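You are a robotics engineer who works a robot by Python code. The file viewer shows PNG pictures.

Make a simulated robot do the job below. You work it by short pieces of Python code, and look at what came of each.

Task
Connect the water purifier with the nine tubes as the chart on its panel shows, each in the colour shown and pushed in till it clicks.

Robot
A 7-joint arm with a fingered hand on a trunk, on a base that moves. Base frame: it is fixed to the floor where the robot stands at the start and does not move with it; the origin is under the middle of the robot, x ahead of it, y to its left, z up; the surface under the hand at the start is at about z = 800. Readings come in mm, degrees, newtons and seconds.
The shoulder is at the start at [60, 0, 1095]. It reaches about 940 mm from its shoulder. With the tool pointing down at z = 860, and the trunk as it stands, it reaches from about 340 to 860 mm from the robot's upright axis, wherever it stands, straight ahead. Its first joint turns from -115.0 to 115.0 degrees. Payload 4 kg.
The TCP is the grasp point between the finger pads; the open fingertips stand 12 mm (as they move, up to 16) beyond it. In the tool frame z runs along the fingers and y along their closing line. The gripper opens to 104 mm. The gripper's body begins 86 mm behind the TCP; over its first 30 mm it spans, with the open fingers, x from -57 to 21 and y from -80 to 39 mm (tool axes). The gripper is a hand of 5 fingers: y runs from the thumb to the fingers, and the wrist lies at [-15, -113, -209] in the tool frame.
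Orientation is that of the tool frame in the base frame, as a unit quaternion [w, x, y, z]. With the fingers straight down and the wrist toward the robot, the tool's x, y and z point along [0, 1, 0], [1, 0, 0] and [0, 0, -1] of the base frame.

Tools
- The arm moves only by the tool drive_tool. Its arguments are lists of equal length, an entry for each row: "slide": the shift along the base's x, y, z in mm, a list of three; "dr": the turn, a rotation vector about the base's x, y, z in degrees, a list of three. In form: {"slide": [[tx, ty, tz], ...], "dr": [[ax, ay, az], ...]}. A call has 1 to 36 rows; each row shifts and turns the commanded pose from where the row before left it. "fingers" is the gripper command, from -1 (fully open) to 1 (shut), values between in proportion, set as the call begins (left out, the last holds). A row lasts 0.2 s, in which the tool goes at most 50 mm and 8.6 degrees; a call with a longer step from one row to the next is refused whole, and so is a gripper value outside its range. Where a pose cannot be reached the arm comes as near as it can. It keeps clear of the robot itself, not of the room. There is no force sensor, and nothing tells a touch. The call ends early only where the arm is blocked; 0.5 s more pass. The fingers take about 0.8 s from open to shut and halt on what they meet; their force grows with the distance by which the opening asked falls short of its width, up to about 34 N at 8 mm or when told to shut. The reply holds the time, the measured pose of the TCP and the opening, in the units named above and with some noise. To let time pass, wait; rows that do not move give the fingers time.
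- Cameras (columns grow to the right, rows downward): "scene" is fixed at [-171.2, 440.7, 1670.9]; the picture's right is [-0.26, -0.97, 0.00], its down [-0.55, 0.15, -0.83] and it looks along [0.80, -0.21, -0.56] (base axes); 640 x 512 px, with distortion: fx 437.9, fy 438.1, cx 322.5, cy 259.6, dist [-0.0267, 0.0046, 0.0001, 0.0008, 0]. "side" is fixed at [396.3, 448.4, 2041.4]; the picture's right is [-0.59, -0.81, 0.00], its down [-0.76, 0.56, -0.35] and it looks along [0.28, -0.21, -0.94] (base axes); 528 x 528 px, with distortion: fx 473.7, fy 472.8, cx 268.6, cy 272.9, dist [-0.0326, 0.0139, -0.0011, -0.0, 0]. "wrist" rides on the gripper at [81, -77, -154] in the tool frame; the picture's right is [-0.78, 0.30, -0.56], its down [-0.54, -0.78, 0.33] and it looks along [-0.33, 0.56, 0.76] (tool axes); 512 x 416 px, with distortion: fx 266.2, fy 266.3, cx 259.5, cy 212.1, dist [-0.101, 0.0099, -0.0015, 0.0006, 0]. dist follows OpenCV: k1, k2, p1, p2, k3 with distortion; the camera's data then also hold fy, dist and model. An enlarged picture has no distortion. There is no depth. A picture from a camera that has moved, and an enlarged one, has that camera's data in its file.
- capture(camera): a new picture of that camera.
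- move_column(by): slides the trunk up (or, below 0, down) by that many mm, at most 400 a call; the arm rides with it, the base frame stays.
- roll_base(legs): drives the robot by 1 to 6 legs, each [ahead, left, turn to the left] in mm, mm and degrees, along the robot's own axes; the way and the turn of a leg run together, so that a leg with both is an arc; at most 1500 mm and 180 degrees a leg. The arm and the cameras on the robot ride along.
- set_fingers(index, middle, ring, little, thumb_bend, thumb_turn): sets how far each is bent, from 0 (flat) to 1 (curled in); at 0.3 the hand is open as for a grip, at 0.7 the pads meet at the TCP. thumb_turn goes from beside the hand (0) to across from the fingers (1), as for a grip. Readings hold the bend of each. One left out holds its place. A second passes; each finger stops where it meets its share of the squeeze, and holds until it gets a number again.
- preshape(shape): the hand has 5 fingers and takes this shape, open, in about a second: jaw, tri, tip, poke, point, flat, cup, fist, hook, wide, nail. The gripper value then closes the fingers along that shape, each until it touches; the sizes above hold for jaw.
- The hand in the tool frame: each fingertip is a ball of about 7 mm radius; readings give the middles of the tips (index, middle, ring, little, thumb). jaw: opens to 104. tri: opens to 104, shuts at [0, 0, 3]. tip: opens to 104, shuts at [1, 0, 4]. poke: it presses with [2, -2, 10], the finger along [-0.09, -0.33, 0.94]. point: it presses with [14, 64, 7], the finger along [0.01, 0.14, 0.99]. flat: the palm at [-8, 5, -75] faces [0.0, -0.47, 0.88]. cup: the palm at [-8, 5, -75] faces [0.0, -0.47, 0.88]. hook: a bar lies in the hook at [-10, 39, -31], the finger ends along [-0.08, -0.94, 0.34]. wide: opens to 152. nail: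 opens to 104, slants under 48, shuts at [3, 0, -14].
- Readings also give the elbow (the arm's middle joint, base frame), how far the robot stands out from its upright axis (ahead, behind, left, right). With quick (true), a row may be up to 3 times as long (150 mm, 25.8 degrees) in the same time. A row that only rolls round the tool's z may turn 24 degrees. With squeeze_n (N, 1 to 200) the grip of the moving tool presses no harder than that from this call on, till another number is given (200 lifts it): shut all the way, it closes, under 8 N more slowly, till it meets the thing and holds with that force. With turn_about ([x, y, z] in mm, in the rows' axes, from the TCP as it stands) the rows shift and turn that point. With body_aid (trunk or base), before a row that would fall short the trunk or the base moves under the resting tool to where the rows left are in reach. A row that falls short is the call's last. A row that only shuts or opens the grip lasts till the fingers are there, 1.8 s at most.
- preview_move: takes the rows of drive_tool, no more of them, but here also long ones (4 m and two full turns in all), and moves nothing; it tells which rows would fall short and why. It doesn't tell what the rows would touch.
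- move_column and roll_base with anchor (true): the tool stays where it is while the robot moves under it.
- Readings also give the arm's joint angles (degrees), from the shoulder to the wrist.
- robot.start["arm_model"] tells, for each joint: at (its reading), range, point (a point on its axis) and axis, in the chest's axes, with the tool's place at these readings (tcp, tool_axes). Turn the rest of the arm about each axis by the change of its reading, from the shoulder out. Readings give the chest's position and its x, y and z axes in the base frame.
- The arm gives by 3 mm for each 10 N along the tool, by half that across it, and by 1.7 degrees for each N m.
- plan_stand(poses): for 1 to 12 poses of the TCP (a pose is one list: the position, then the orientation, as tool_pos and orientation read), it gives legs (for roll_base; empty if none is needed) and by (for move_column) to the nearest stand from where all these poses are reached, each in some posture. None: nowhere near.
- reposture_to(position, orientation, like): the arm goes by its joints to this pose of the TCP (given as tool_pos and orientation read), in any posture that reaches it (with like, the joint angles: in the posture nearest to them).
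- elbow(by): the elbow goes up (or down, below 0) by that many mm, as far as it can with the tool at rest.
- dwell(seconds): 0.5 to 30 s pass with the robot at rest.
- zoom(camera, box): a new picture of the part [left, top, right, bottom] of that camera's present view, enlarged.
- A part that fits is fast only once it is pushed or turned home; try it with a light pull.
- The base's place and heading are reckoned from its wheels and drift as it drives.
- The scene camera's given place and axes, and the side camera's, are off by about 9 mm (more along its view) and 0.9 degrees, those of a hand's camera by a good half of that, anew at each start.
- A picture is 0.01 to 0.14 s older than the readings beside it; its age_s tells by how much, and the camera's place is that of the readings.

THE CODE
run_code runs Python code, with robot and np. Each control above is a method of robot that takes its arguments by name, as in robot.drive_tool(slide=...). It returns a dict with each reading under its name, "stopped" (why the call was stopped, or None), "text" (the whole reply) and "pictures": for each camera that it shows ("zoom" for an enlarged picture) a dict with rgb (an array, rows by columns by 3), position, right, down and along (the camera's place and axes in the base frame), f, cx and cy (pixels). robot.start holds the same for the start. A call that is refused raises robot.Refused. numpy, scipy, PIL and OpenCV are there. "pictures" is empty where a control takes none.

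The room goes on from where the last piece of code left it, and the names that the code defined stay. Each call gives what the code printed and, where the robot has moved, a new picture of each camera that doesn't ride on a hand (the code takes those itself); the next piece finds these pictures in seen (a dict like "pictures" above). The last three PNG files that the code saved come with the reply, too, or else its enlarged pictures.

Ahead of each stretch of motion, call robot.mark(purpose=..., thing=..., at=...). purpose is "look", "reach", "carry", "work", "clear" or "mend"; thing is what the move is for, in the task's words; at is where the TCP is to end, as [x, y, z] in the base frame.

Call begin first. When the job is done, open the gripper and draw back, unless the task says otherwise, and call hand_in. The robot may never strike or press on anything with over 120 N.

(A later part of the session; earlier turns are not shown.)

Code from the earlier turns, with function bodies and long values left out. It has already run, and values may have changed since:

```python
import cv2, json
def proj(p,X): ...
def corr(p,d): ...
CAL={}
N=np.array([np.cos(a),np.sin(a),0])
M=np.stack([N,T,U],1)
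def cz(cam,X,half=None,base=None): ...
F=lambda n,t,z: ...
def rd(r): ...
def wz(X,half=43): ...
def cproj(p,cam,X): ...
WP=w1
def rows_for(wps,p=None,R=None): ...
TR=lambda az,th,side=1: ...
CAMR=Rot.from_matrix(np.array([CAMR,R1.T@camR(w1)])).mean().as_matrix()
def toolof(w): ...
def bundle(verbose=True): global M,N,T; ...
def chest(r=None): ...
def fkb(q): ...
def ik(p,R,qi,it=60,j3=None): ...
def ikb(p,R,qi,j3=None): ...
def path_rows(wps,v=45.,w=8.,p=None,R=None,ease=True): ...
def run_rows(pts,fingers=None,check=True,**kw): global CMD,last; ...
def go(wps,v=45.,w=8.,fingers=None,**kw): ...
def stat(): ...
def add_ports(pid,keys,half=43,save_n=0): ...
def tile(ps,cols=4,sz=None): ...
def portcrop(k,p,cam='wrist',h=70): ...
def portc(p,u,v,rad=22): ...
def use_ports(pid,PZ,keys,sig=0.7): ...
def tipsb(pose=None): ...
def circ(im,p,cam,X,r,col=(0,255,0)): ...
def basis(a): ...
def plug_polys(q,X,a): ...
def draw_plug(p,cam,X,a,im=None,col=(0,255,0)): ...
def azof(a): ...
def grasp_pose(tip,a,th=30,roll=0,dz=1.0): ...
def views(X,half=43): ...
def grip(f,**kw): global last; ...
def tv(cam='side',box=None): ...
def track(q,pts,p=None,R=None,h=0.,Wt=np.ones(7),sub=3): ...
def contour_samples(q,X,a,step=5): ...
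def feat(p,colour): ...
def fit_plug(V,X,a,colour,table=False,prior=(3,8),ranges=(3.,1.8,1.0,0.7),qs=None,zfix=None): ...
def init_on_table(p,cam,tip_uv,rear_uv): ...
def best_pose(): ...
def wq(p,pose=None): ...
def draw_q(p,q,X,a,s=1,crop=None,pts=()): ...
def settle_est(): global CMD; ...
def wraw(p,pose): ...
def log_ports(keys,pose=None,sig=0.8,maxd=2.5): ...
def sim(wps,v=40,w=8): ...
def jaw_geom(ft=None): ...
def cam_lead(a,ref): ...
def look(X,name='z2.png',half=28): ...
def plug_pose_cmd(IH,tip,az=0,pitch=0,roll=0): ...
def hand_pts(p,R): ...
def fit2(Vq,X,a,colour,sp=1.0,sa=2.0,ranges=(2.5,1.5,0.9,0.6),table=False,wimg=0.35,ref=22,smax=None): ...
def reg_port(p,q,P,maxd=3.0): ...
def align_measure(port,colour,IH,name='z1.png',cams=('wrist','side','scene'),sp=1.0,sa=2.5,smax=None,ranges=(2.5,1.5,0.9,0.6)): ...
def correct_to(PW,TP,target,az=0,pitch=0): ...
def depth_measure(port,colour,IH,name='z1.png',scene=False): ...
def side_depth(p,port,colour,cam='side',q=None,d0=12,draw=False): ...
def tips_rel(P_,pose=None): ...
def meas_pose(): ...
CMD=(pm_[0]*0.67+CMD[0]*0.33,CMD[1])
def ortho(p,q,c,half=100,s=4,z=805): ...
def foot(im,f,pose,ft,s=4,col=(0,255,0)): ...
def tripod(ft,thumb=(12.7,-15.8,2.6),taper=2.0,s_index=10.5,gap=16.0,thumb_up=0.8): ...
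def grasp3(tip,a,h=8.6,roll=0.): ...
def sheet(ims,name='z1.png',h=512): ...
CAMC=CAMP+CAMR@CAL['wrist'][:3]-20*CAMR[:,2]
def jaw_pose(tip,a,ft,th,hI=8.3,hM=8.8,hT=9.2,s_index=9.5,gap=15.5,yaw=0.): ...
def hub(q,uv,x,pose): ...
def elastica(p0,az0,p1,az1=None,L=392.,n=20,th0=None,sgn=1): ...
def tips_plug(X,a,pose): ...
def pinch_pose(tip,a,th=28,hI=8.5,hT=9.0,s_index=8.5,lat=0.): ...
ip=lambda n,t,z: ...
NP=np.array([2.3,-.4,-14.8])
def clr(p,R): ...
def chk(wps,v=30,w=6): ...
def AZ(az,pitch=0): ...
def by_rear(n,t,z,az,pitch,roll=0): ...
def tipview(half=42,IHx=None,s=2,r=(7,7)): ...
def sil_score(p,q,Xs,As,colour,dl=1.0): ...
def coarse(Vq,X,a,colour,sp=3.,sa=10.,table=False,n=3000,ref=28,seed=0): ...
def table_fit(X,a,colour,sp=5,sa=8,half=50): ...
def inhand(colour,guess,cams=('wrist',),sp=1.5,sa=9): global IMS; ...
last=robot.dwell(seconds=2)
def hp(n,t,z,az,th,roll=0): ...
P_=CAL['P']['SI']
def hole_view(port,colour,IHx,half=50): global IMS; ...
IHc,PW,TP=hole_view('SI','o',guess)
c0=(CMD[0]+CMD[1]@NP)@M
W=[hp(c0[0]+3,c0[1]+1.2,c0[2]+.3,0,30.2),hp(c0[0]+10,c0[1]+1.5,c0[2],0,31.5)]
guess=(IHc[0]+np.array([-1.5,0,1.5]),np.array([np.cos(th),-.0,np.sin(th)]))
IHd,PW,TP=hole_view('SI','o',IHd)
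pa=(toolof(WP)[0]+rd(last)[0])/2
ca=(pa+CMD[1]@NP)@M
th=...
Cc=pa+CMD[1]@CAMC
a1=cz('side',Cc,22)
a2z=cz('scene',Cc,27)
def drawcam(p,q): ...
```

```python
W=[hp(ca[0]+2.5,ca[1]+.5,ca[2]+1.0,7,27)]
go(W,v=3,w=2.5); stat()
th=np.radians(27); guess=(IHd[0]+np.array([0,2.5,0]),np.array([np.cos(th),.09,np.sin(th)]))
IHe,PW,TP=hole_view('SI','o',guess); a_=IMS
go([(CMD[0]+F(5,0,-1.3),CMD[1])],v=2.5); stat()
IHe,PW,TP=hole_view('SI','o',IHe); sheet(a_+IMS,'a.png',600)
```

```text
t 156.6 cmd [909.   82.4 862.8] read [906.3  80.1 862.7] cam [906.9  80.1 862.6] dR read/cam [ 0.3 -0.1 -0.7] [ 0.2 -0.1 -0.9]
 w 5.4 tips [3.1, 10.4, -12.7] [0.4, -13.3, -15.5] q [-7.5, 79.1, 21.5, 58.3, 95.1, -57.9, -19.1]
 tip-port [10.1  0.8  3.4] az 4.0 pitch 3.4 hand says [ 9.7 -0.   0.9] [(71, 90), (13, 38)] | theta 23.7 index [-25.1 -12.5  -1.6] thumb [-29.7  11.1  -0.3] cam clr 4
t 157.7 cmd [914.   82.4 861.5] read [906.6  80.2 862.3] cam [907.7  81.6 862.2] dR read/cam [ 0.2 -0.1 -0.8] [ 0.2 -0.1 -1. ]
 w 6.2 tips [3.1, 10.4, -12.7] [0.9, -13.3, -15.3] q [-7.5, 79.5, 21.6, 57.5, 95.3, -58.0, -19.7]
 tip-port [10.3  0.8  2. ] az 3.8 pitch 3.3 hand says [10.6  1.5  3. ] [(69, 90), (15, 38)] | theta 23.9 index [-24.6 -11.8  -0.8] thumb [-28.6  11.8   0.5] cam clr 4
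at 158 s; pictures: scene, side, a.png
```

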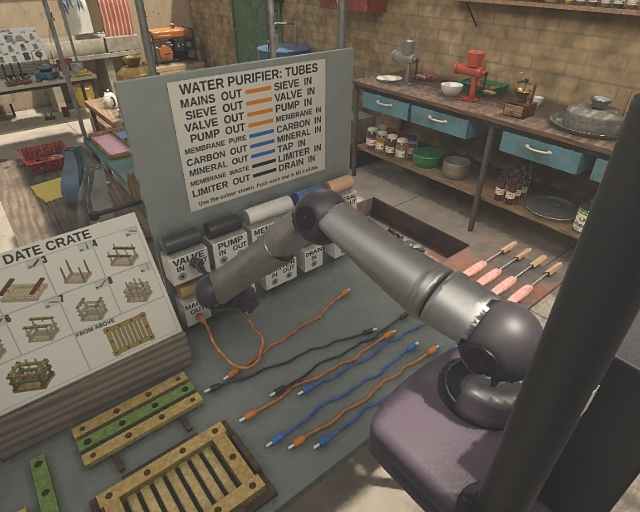

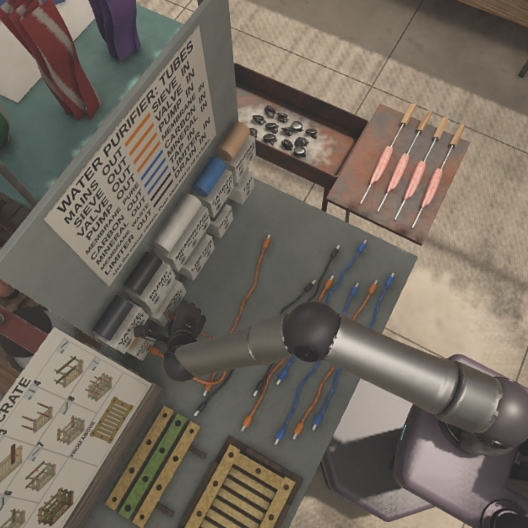

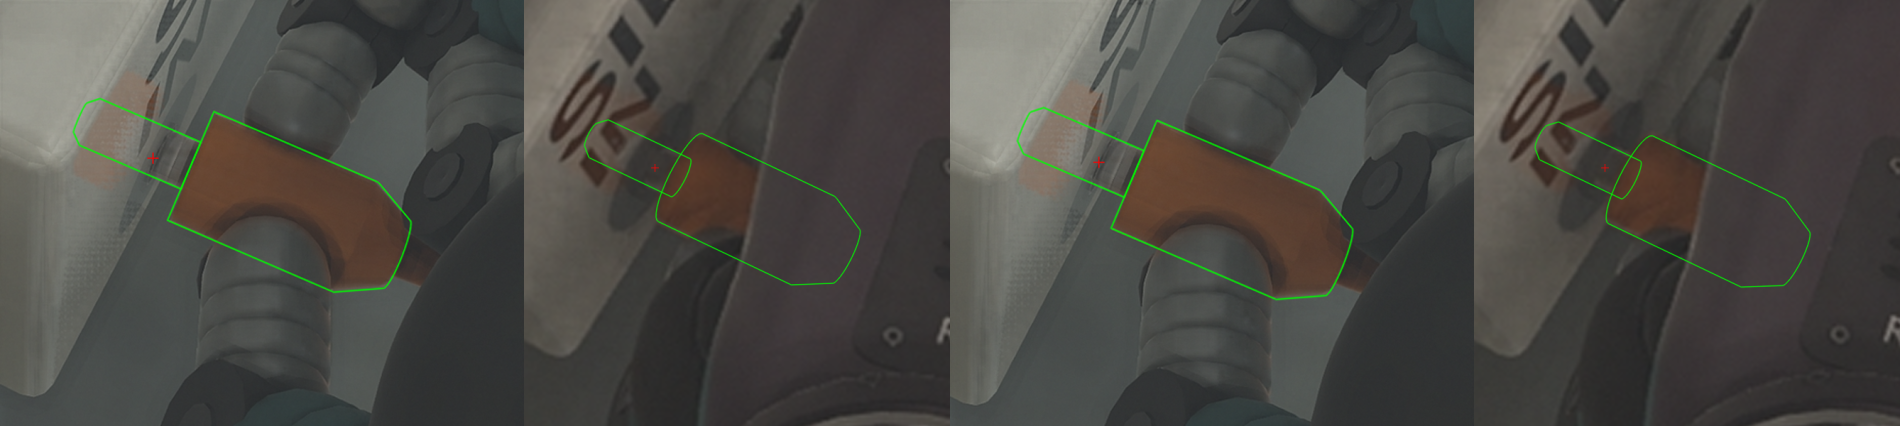

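```python
pa=(toolof(WP)[0]+rd(last)[0])/2; ca=(pa+CMD[1]@NP)@M; print(ca)
W=[hp(ca[0],ca[1]+1.5,ca[2]+.5,1,29),hp(ca[0]-3,ca[1]+1.5,ca[2]+1,0,29)]; print(clr(*W[0]))
go(W,v=3,w=2.5); stat()
th=np.radians(25); guess=(IHe[0]+np.array([0,-2,0]),np.array([np.cos(th),0,np.sin(th)]))
IHe,PW,TP=hole_view('SI','o',guess); sheet(IMS,'a.png',700)
```

```text
[902.5  80.7 876.5]
{'cam': np.float64(2.7589518540802374), 'wrist': np.float64(68.71702413080469), 'flange': np.float64(48.926764049005556), 'thumb': np.float64(23.432736794596394)}
t 158.9 cmd [904.7  81.8 863.4] read [906.4  80.4 862.9] cam [907.8  81.  863.7] dR read/cam [0.1 0.  0.2] [ 0.  -0.1  0. ]
 w 5.2 tips [3.1, 10.4, -12.7] [1.2, -12.7, -15.1] q [-9.0, 80.5, 21.6, 55.4, 96.9, -62.1, -15.1]
 tip-port [10.3  0.6  2.9] az 2.6 pitch 3.6 hand says [9.8 0.4 3.8] [(69, 90), (13, 38)] | theta 25.5 index [-26.  -11.9  -0.7] thumb [-27.7  11.2   0.8] cam clr 2
at 159 s; pictures: scene, side, a.png
```

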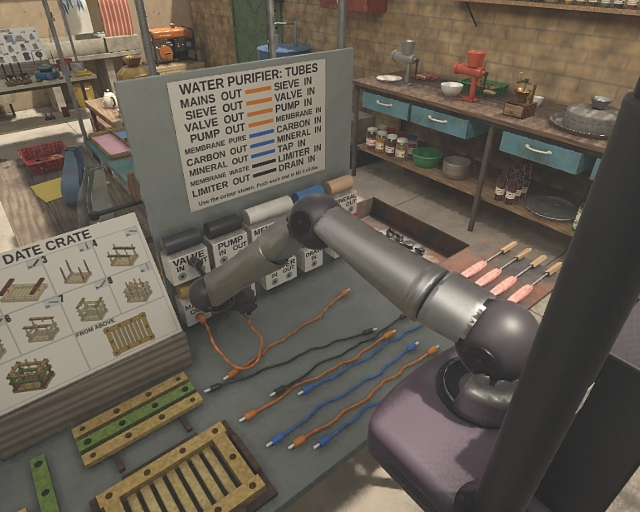

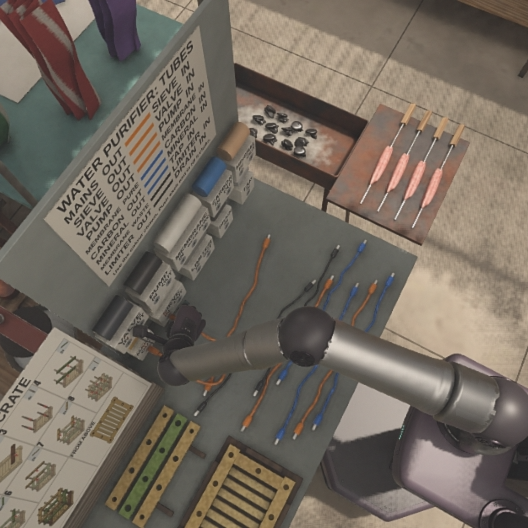

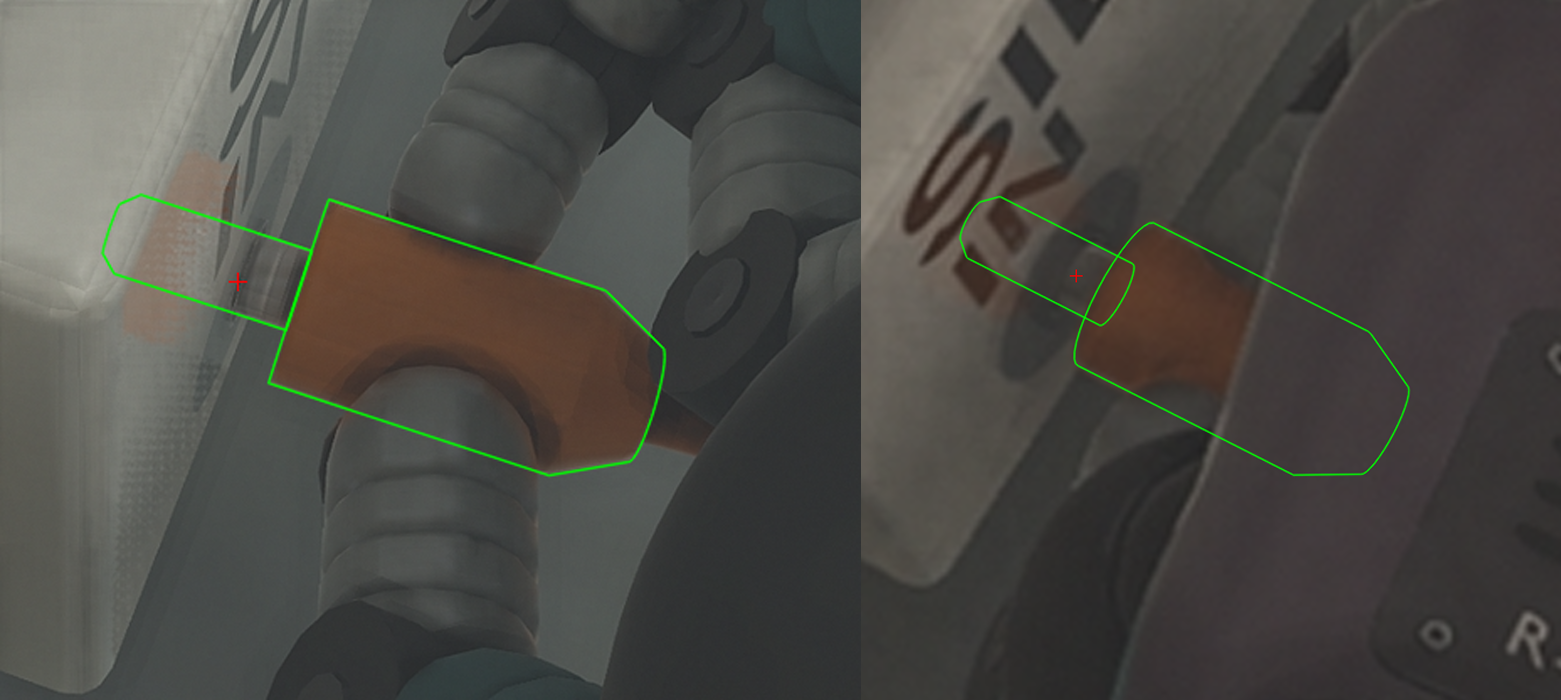

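```python
pa=(toolof(WP)[0]+rd(last)[0])/2; ca=(pa+CMD[1]@NP)@M; print(ca)
W=[hp(ca[0]+1,ca[1]+1.5,ca[2]+4,0,30),hp(ca[0]+4,ca[1]+2.5,ca[2]+4.5,0,30)]
go(W,v=2.5,w=2.5); stat()
IHe,PW,TP=hole_view('SI','o',IHe); sheet(IMS,'a.png',700)
```

```text
[901.9  81.1 877.4]
t 160.1 cmd [911.3  83.2 867.9] read [905.8  81.2 864. ] cam [907.7  82.  864.4] dR read/cam [ 0.1  0.5 -0.5] [ 0.   0.4 -0.6]
 w 4.8 tips [3.1, 10.4, -12.2] [0.5, -12.1, -15.2] q [-9.2, 80.6, 21.6, 55.0, 97.0, -62.4, -14.6]
 tip-port [9.8 1.2 1.5] az 2.9 pitch 1.7 hand says [9.8 1.3 4. ] [(69, 90), (15, 38)] | theta 27.8 index [-25.8 -11.4   0.2] thumb [-28.1  11.2   1.9] cam clr 4
at 160 s; pictures: scene, side, a.png
```

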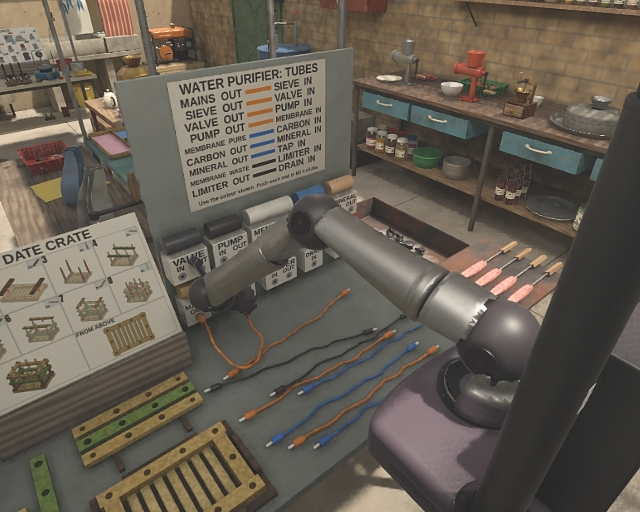

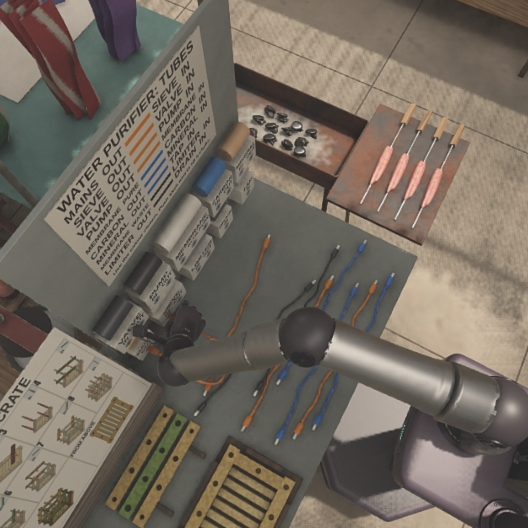

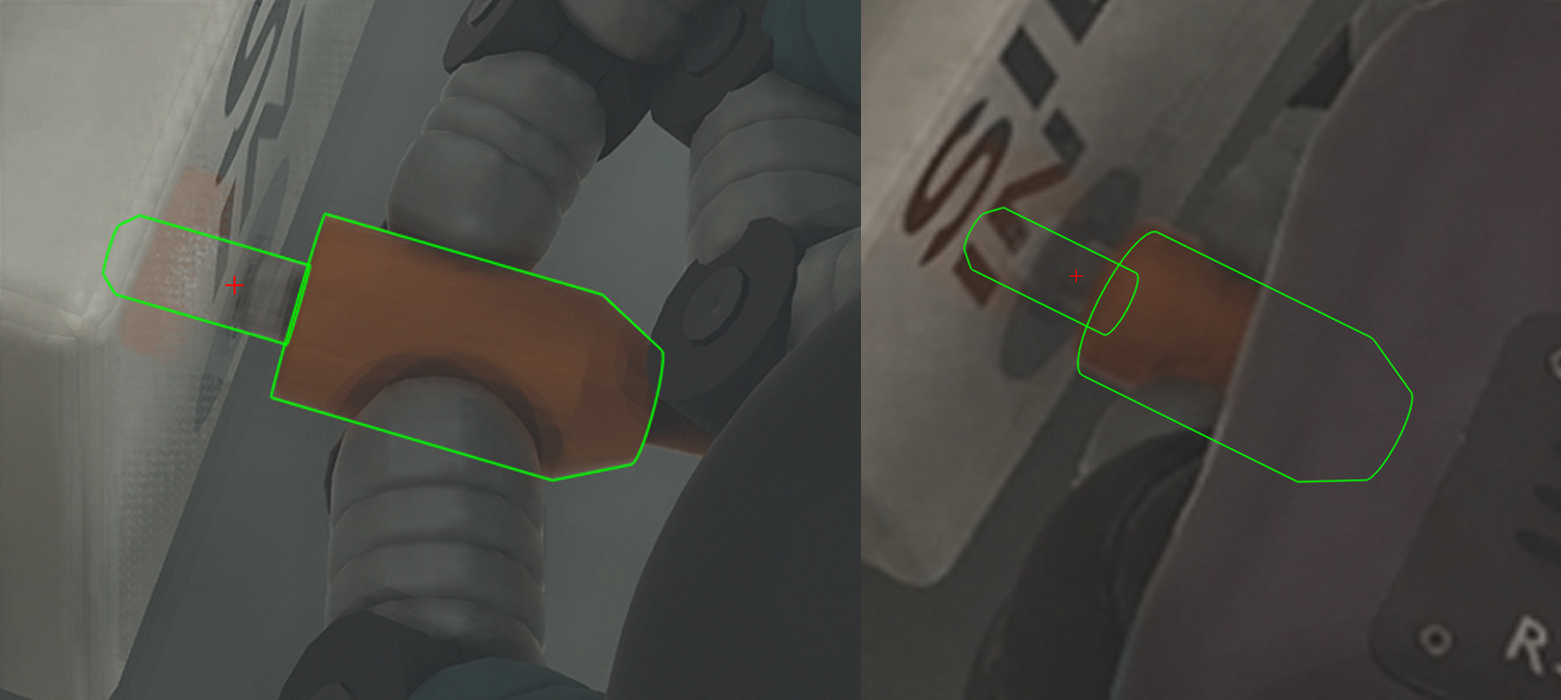

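```python
W=[hp(902.2,81.3,877.2,0,30)]
go(W,v=4,w=2.5)
W=[hp(902.2,81.3,877.2,0,30),hp(888,82,877.0,0,27)]
last=robot.drive_tool(slide=[[0,0,0]],dr=[[0,0,0]],fingers=0.62); print(last['width'],last['fingertips'])
go(W[1:],v=7,w=2.5); stat()
pn=CAL['P']['NO']
s1=cz('side',P_-12*N); s2=cz('side',pn-12*N)
r1=side_depth(s1,'SI','o',d0=11); r2=side_depth(s2,'NO','o',d0=13.4); print(r1[:3],r2[:3])
sheet([wz(P_-20*N,55)['rgb'],draw_q(s1,corr(s1,CAL['side']),r1[3],r1[4],4,(P_-12*N,75)),draw_q(s2,corr(s2,CAL['side']),r2[3],r2[4],4,(pn-12*N,75))],'a.png',600)
```

```text
20.4 [[3.6, 18.2, -12.4], [-9.1, -4.2, -48.1], [-25.3, -5.9, -56.8], [-35.9, -8.6, -63.9], [2.0, -17.7, -14.5]]
t 163.7 cmd [892.7  81.6 862.8] read [893.1  81.5 862.3] cam [893.6  81.6 862.4] dR read/cam [ 0.2 -0.2 -0.3] [ 0.2 -0.1 -0.4]
 w 20.1 tips [3.6, 18.2, -12.4] [2.0, -17.7, -14.5] q [-9.1, 79.0, 21.0, 57.8, 99.3, -62.3, -15.8]
(array([10.7, -0.5, -0. ]), -0.1, [(30, 38)]) (array([13.4,  0.1, -0.1]), 0.1, [(36, 39)])
at 164 s; pictures: scene, side, a.png
```

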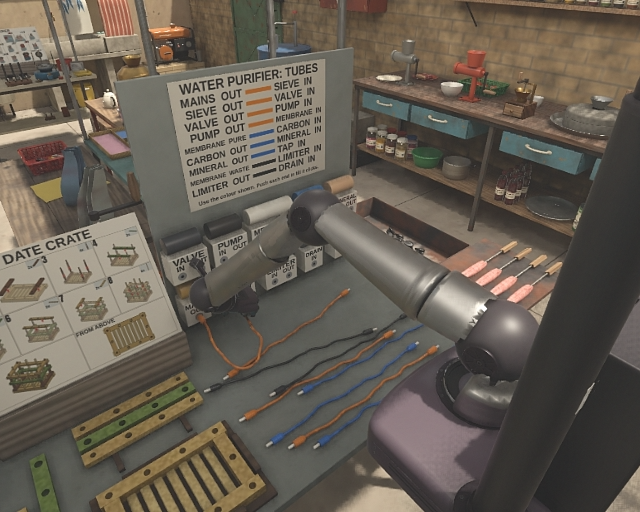

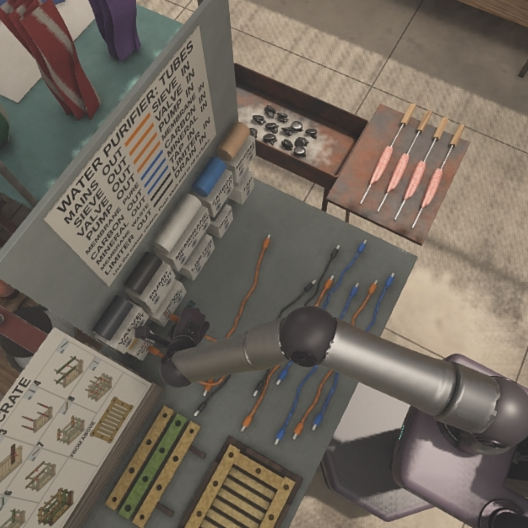

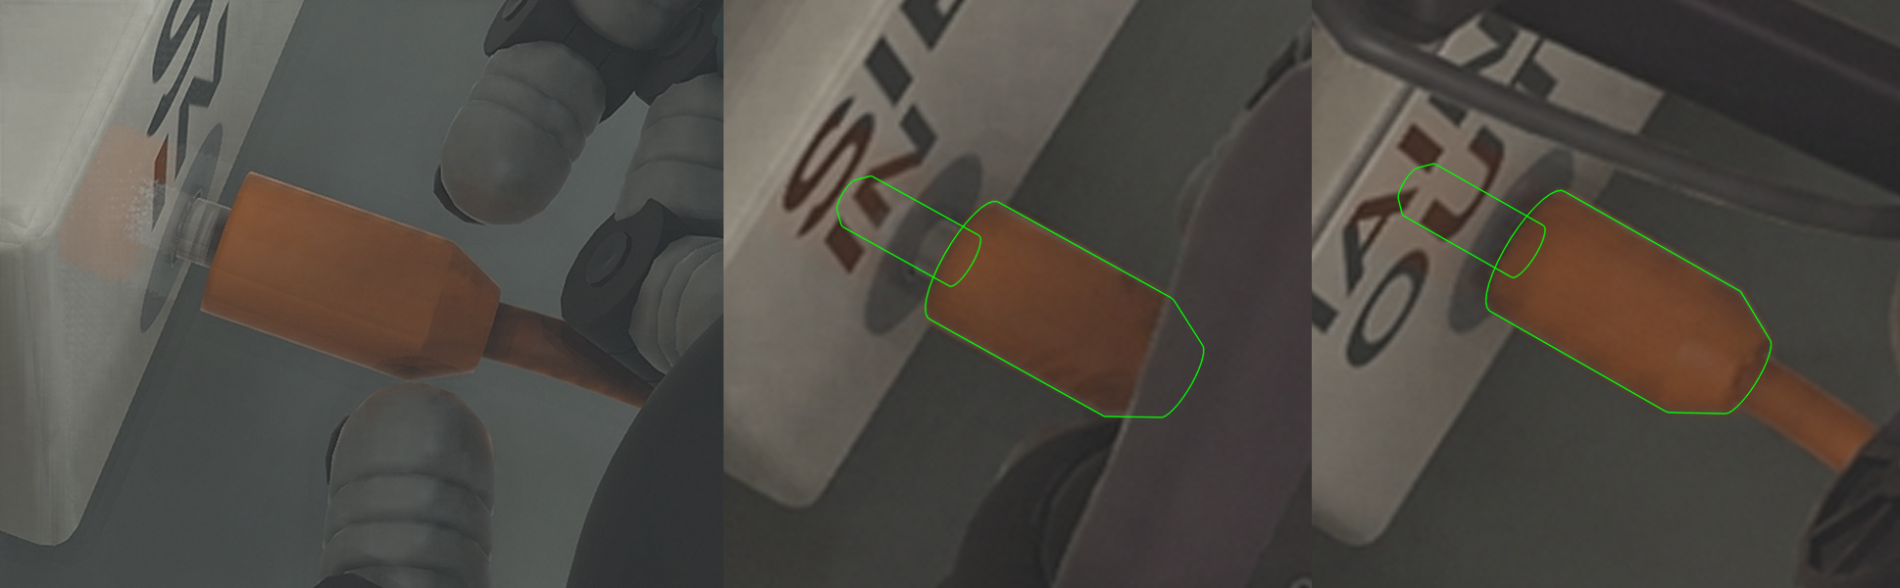

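```python
def sdepth(port,colour,d0=12,show=True):
    P_=CAL['P'][port]; s1=cz('side',P_-12*N); r=side_depth(s1,port,colour,d0=d0); print('  side depth',r[:3]); return r[0][0],draw_q(s1,corr(s1,CAL['side']),r[3],r[4],4,(P_-12*N,75))
go([hp(882.5,82.3,876.4,0,25)],v=6,w=2.5)
last=robot.drive_tool(slide=[[0,0,0]],dr=[[0,0,0]],fingers=1.0,squeeze_n=25); stat(); i0=wz(P_-20*N,55)['rgb']
go([hp(889,82.3,875.8,0,25)],v=3.3); stat(); d,i1=sdepth('SI','o',11)
i2=wz(P_-20*N,55)['rgb']
sheet([i0,i2,i1],'a.png',560)
```

```text
t 166.6 cmd [886.7  81.9 862. ] read [884.7  81.5 861. ] cam [886.5  82.5 860.9] dR read/cam [ 0.2  0.2 -0.3] [ 0.2  0.2 -0.3]
 w 1.7 tips [3.9, 6.3, -15.3] [1.8, -9.7, -16.3] q [-8.7, 78.8, 21.8, 58.1, 100.5, -63.3, -18.0]
t 167.7 cmd [893.2  81.9 861.4] read [888.7  81.6 858.6] cam [890.2  82.4 860.3] dR read/cam [ 0.2  0.2 -0.3] [ 0.3  0.2 -0.3]
 w 0.5 tips [3.9, 6.3, -15.3] [1.9, -10.3, -14.8] q [-8.8, 79.7, 21.9, 56.4, 100.7, -63.5, -19.0]
  side depth (array([14.5,  0.7, -0.1]), -0.1, [(31, 38)])
at 168 s; pictures: scene, side, a.png
```

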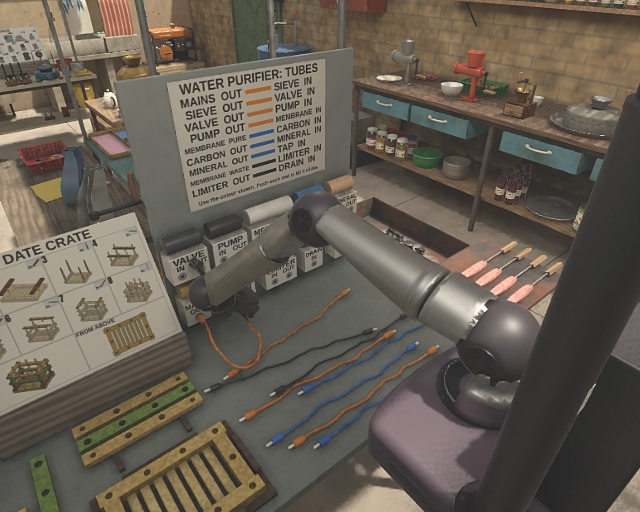

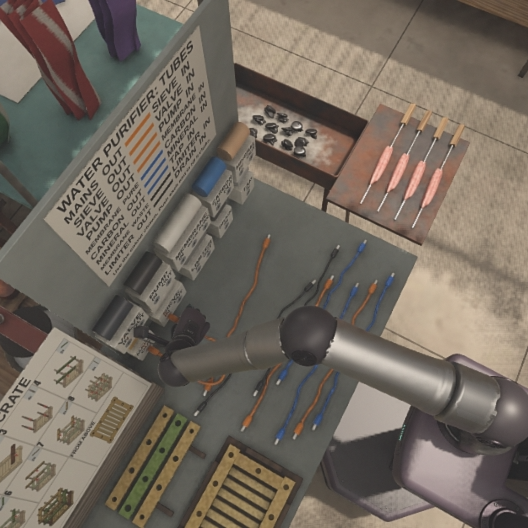

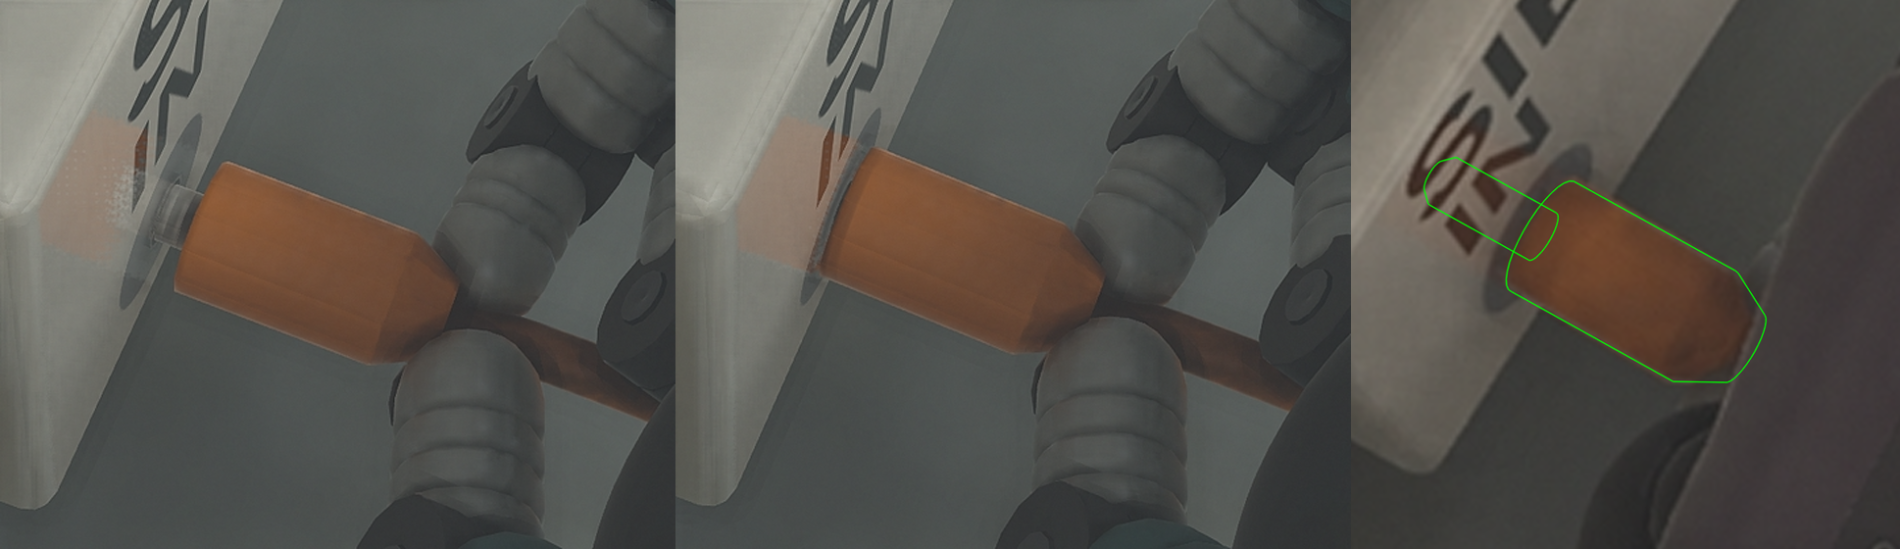

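```python
go([hp(891.5,82.3,875.5,0,25)],v=2.5); stat(); d,i1=sdepth('SI','o',14); i0=wz(P_-20*N,55)['rgb']
go([hp(883,82.3,875.3,0,25)],v=4); stat(); d,i3=sdepth('SI','o',14); i2=wz(P_-20*N,55)['rgb']
sheet([i0,i1,i2,i3],'a.png',560)
```

```text
t 168.4 cmd [895.7  81.9 861.1] read [889.5  82.  860. ] cam [891.5  81.5 860.3] dR read/cam [ 0.2  0.2 -0.3] [ 0.2  0.2 -0.3]
 w 0.5 tips [3.9, 6.3, -15.3] [0.5, -9.2, -14.7] q [-8.8, 79.8, 22.0, 56.1, 100.8, -63.5, -19.2]
  side depth (array([15.3,  0.3, -0. ]), -0.4, [(32, 38)])
t 169.8 cmd [887.2  81.9 860.9] read [888.9  81.3 859.4] cam [889.3  81.3 860.4] dR read/cam [ 0.3  0.1 -0.2] [ 0.1  0.2 -0.3]
 w 0.2 tips [5.0, 5.6, -13.1] [1.3, -9.4, -15.2] q [-8.7, 79.1, 21.9, 57.5, 100.4, -63.3, -18.2]
  side depth (array([15.4,  0.1, -0. ]), -0.6, [(35, 38)])
at 170 s; pictures: scene, side, a.png
```

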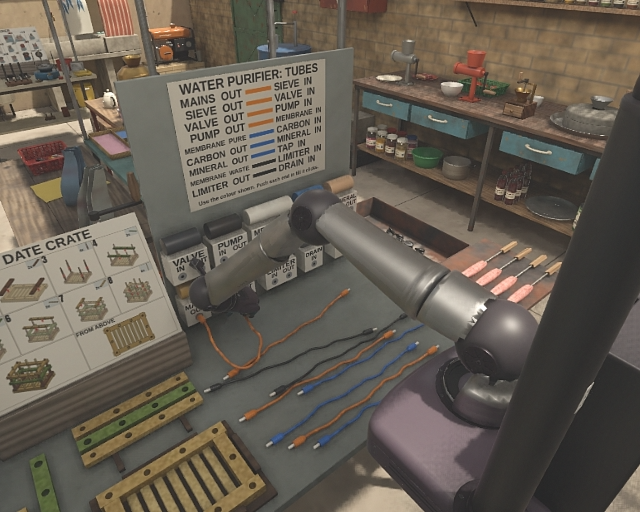

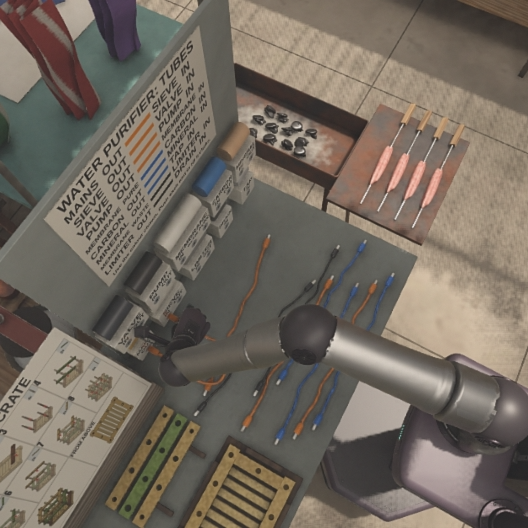

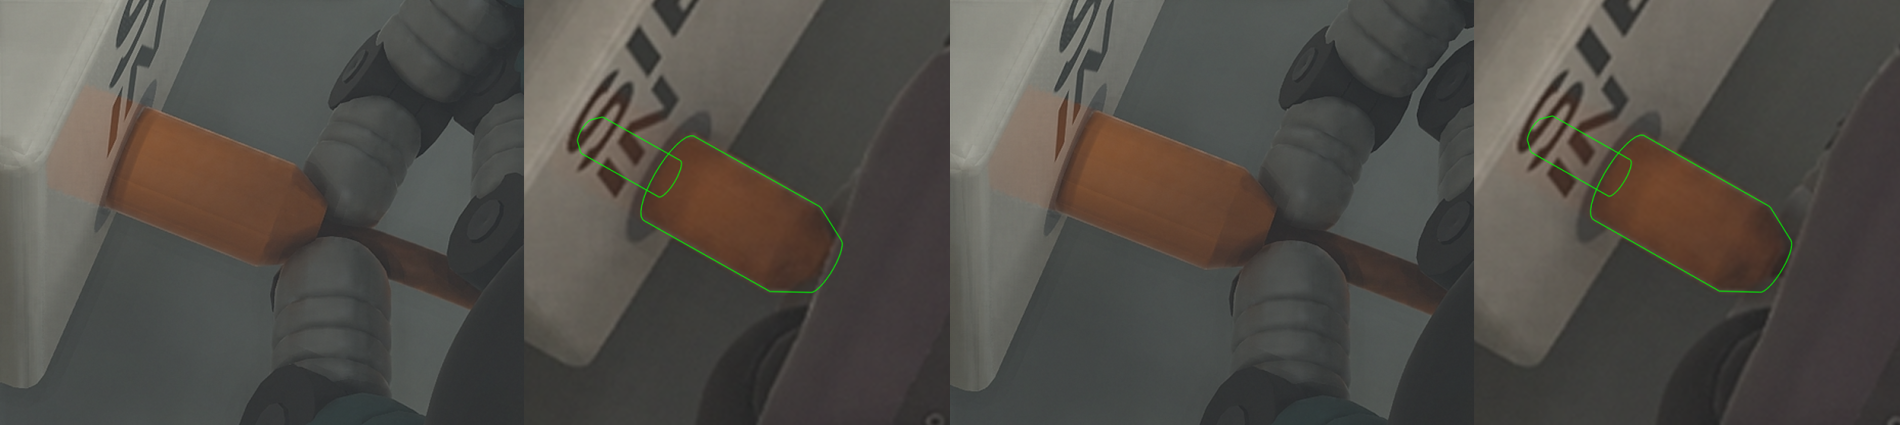

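```python
pn=CAL['P']['NO']@M; print(pn)
for az,th,ro in((0,25,0),(0,30,0),(0,28,10),(0,28,-10),(0,28,15),(5,28,10)):
    w_=hp(889,pn[1],876,az,th,ro); print(az,th,ro,{k:round(v) for k,v in clr(*w_).items()},hand_pts(*w_)['cam'],hand_pts(*w_)['wrist'])
```

```text
[918.7 177.8 875.2]
0 25 0 {'cam': 4, 'wrist': 60, 'flange': 7, 'thumb': 2} [ 900.  263. 1051.] [ 791.  290. 1045.]
0 30 0 {'cam': 18, 'wrist': 68, 'flange': 11, 'thumb': 2} [ 885.  263. 1051.] [ 777.  290. 1036.]
0 28 10 {'cam': 12, 'wrist': 73, 'flange': 18, 'thumb': 11} [ 891.  231. 1063.] [ 783.  260. 1056.]
0 28 -10 {'cam': 4, 'wrist': 54, 'flange': 3, 'thumb': -6} [ 891.  292. 1034.] [ 783.  317. 1017.]
0 28 15 {'cam': 12, 'wrist': 77, 'flange': 23, 'thumb': 16} [ 891.  214. 1067.] [ 783.  244. 1063.]
5 28 10 {'cam': 16, 'wrist': 79, 'flange': 23, 'thumb': 13} [ 886.  231. 1063.] [ 776.  251. 1056.]
at 170 s; pictures: none, as the robot has not moved
```

```python
robot.mark(purpose='clear',thing='orange tube at SIEVE IN',at=list(map(float,hp(878,90,900,0,26)[0])))
go([hp(885,82.3,875.8,0,25)],v=4,fingers=0.55)
robot.mark(purpose='reach',thing='orange plug in MAINS OUT',at=list(map(float,hp(885,177.5,876,0,28,12)[0])))
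W=[hp(880,86,898,0,26,2),hp(878,130,908,0,27,7),hp(881,174,900,0,28,12),hp(884.5,177.3,876,0,28,12)]
chk(W); go(W,v=16,w=4); stat()
P_=CAL['P']['NO']
sheet([tipview(55),cz('side',P_-30*N,25)['rgb']],'a.png',640)
```

```text
clearance {'cam': 12, 'wrist': 79, 'flange': 24, 'thumb': 14} end q [-13.  80.  27.  53. 103. -60. -14.] min|J6| 60.0 margin [ 99.  75. 119.  51.  60.  52. 154.] maxstep 3.0
t 173.6 cmd [889.4 179.9 862.1] read [888.6 180.  862.1] cam [890.1 180.5 861.4] dR read/cam [ 0.1 -0.3 -0.2] [-0.1 -0.1 -0.3]
 w 23.8 tips [1.4, 18.3, -14.5] [2.4, -20.6, -15.4] q [-12.4, 80.1, 27.8, 54.3, 102.6, -60.3, -13.3]
at 174 s; pictures: scene, side, a.png
```

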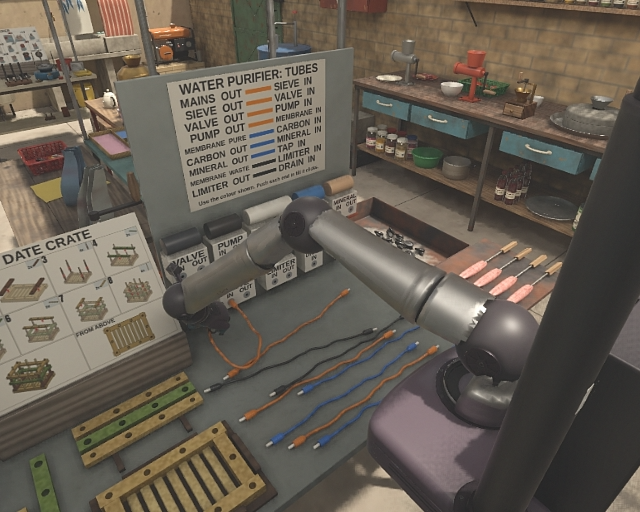

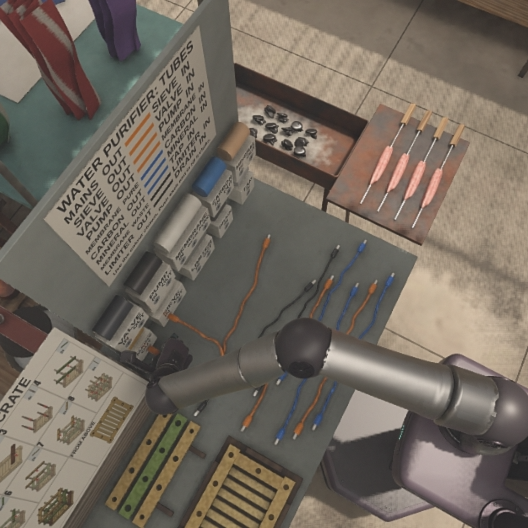

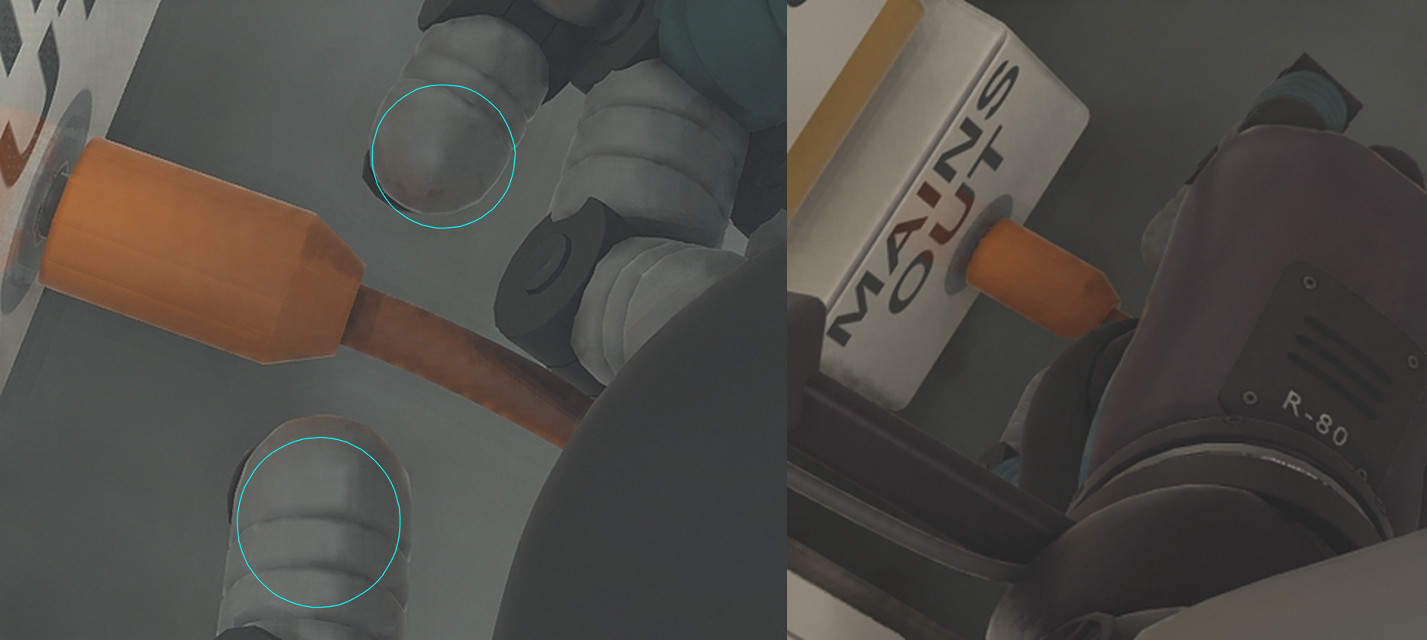

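```python
robot.mark(purpose='work',thing='press orange plug home in MAINS OUT',at=list(map(float,hp(891.5,177.3,875.3,0,28,12)[0])))
last=robot.drive_tool(slide=[[0,0,0]],dr=[[0,0,0]],fingers=1.0,squeeze_n=25); stat()
go([hp(891.5,177.5,875.3,0,28,12)],v=3.5); stat(); d,i1=sdepth('NO','o',14); i0=wz(P_-20*N,55)['rgb']
sheet([i0,i1],'a.png',560)
```

```text
t 175.6 cmd [889.4 179.9 862.1] read [888.2 179.5 860.1] cam [889.4 180.5 860.4] dR read/cam [-0.  -0.1 -0.3] [ 0.  -0.1 -0.3]
 w 0.7 tips [3.3, 6.1, -12.4] [1.8, -9.3, -16.2] q [-12.4, 80.3, 27.8, 54.3, 102.6, -60.3, -13.2]
t 176.7 cmd [896.4 180.1 861.4] read [890.5 180.7 858.8] cam [891.8 180.9 858.8] dR read/cam [ 0.1 -0.  -0.1] [ 0.1  0.2 -0.3]
 w 0.9 tips [3.3, 6.1, -12.4] [0.6, -8.8, -16.5] q [-12.6, 81.1, 28.0, 52.7, 102.9, -60.5, -14.2]
  side depth (array([15.4,  0.4, -0. ]), -0.5, [(36, 39)])
at 177 s; pictures: scene, side, a.png
```

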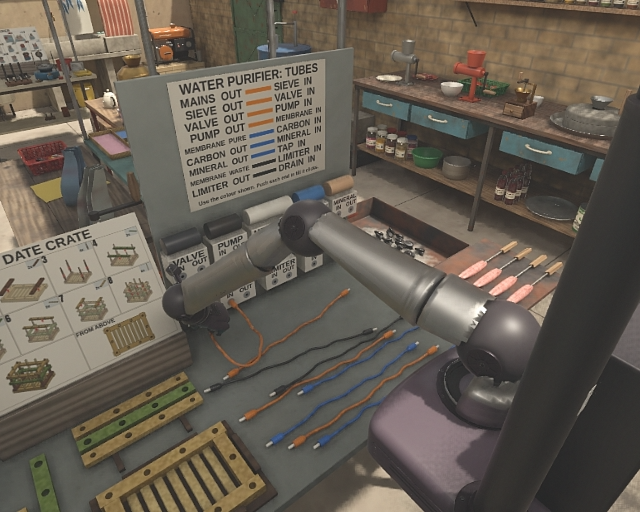

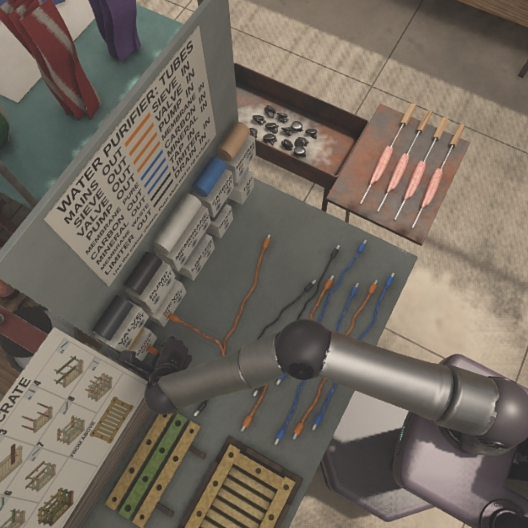

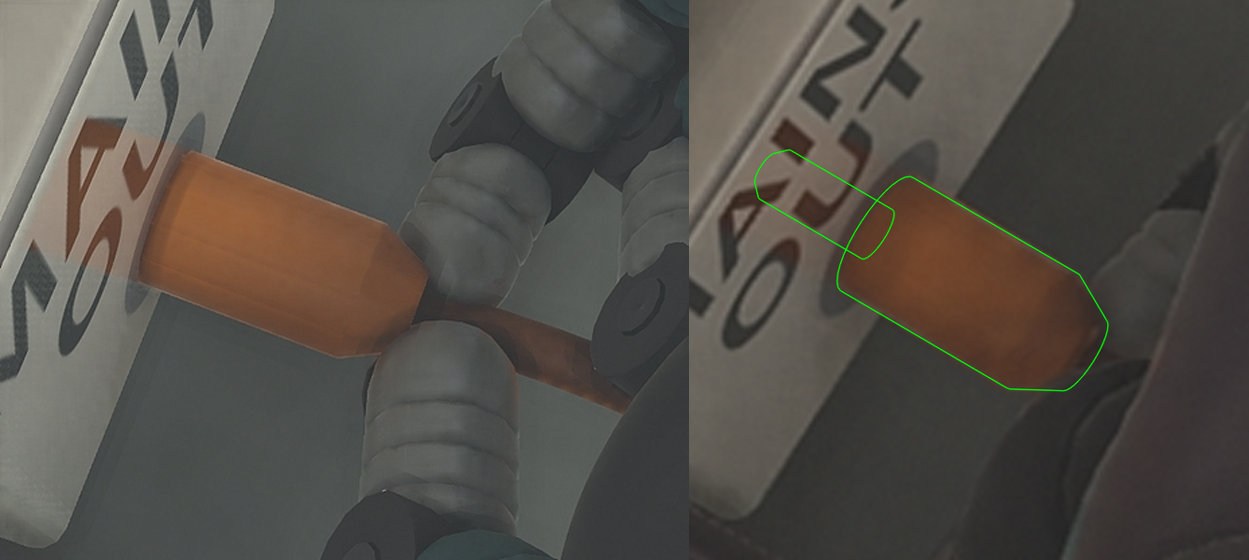

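```python
go([hp(883.5,177.5,874.8,0,28,12)],v=4); stat(); d,i1=sdepth('NO','o',15)
robot.mark(purpose='clear',thing='orange tube at MAINS OUT',at=list(map(float,hp(840,170,915,15,22,6)[0])))
go([hp(885,177.5,875.5,0,28,12)],v=4,fingers=0.5)
W=[hp(878,176,896,0,27,12),hp(835,165,915,15,22,6)]
chk(W); go(W,v=22,w=6); stat()
def maps(name='a.png',c=(680,-60),half=360,s=1.3):
    global PS,PD
    PS=cz('scene',F(c[0],c[1],805),150); PD=cz('side',F(c[0],c[1],805),170)
    a_,f1=ortho(PS,corr(PS,CAL['scene']),c,half,s); b_,f2=ortho(PD,corr(PD,CAL['side']),c,half,s); sheet([a_,b_],name,940)
maps()
```

```text
t 178.1 cmd [888.4 180.1 860.9] read [890.3 180.4 859.1] cam [891.  179.2 860.8] dR read/cam [-0.  -0.1 -0.2] [-0.  -0.1 -0.2]
 w 0.2 tips [3.3, 6.1, -12.4] [2.0, -9.1, -16.0] q [-12.4, 80.4, 27.9, 54.0, 102.5, -60.3, -13.3]
  side depth (array([15.7,  0.1, -0. ]), -0.3, [(37, 39)])
clearance {'cam': 18, 'wrist': 87, 'flange': 32, 'thumb': 15} end q [ -9.  69.  28.  74.  98. -57. -21.] min|J6| 57.0 margin [100.  76. 118.  53.  61.  54. 151.] maxstep 5.0
t 180.8 cmd [838.  167.  900.5] read [838.3 166.6 901. ] cam [838.4 167.4 900.3] dR read/cam [0. 0. 0.] [ 0.   0.1 -0.2]
 w 26.4 tips [2.6, 20.2, -14.0] [1.8, -21.3, -14.7] q [-9.3, 68.5, 26.8, 73.9, 98.3, -56.7, -20.6]
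at 181 s; pictures: scene, side, a.png
```

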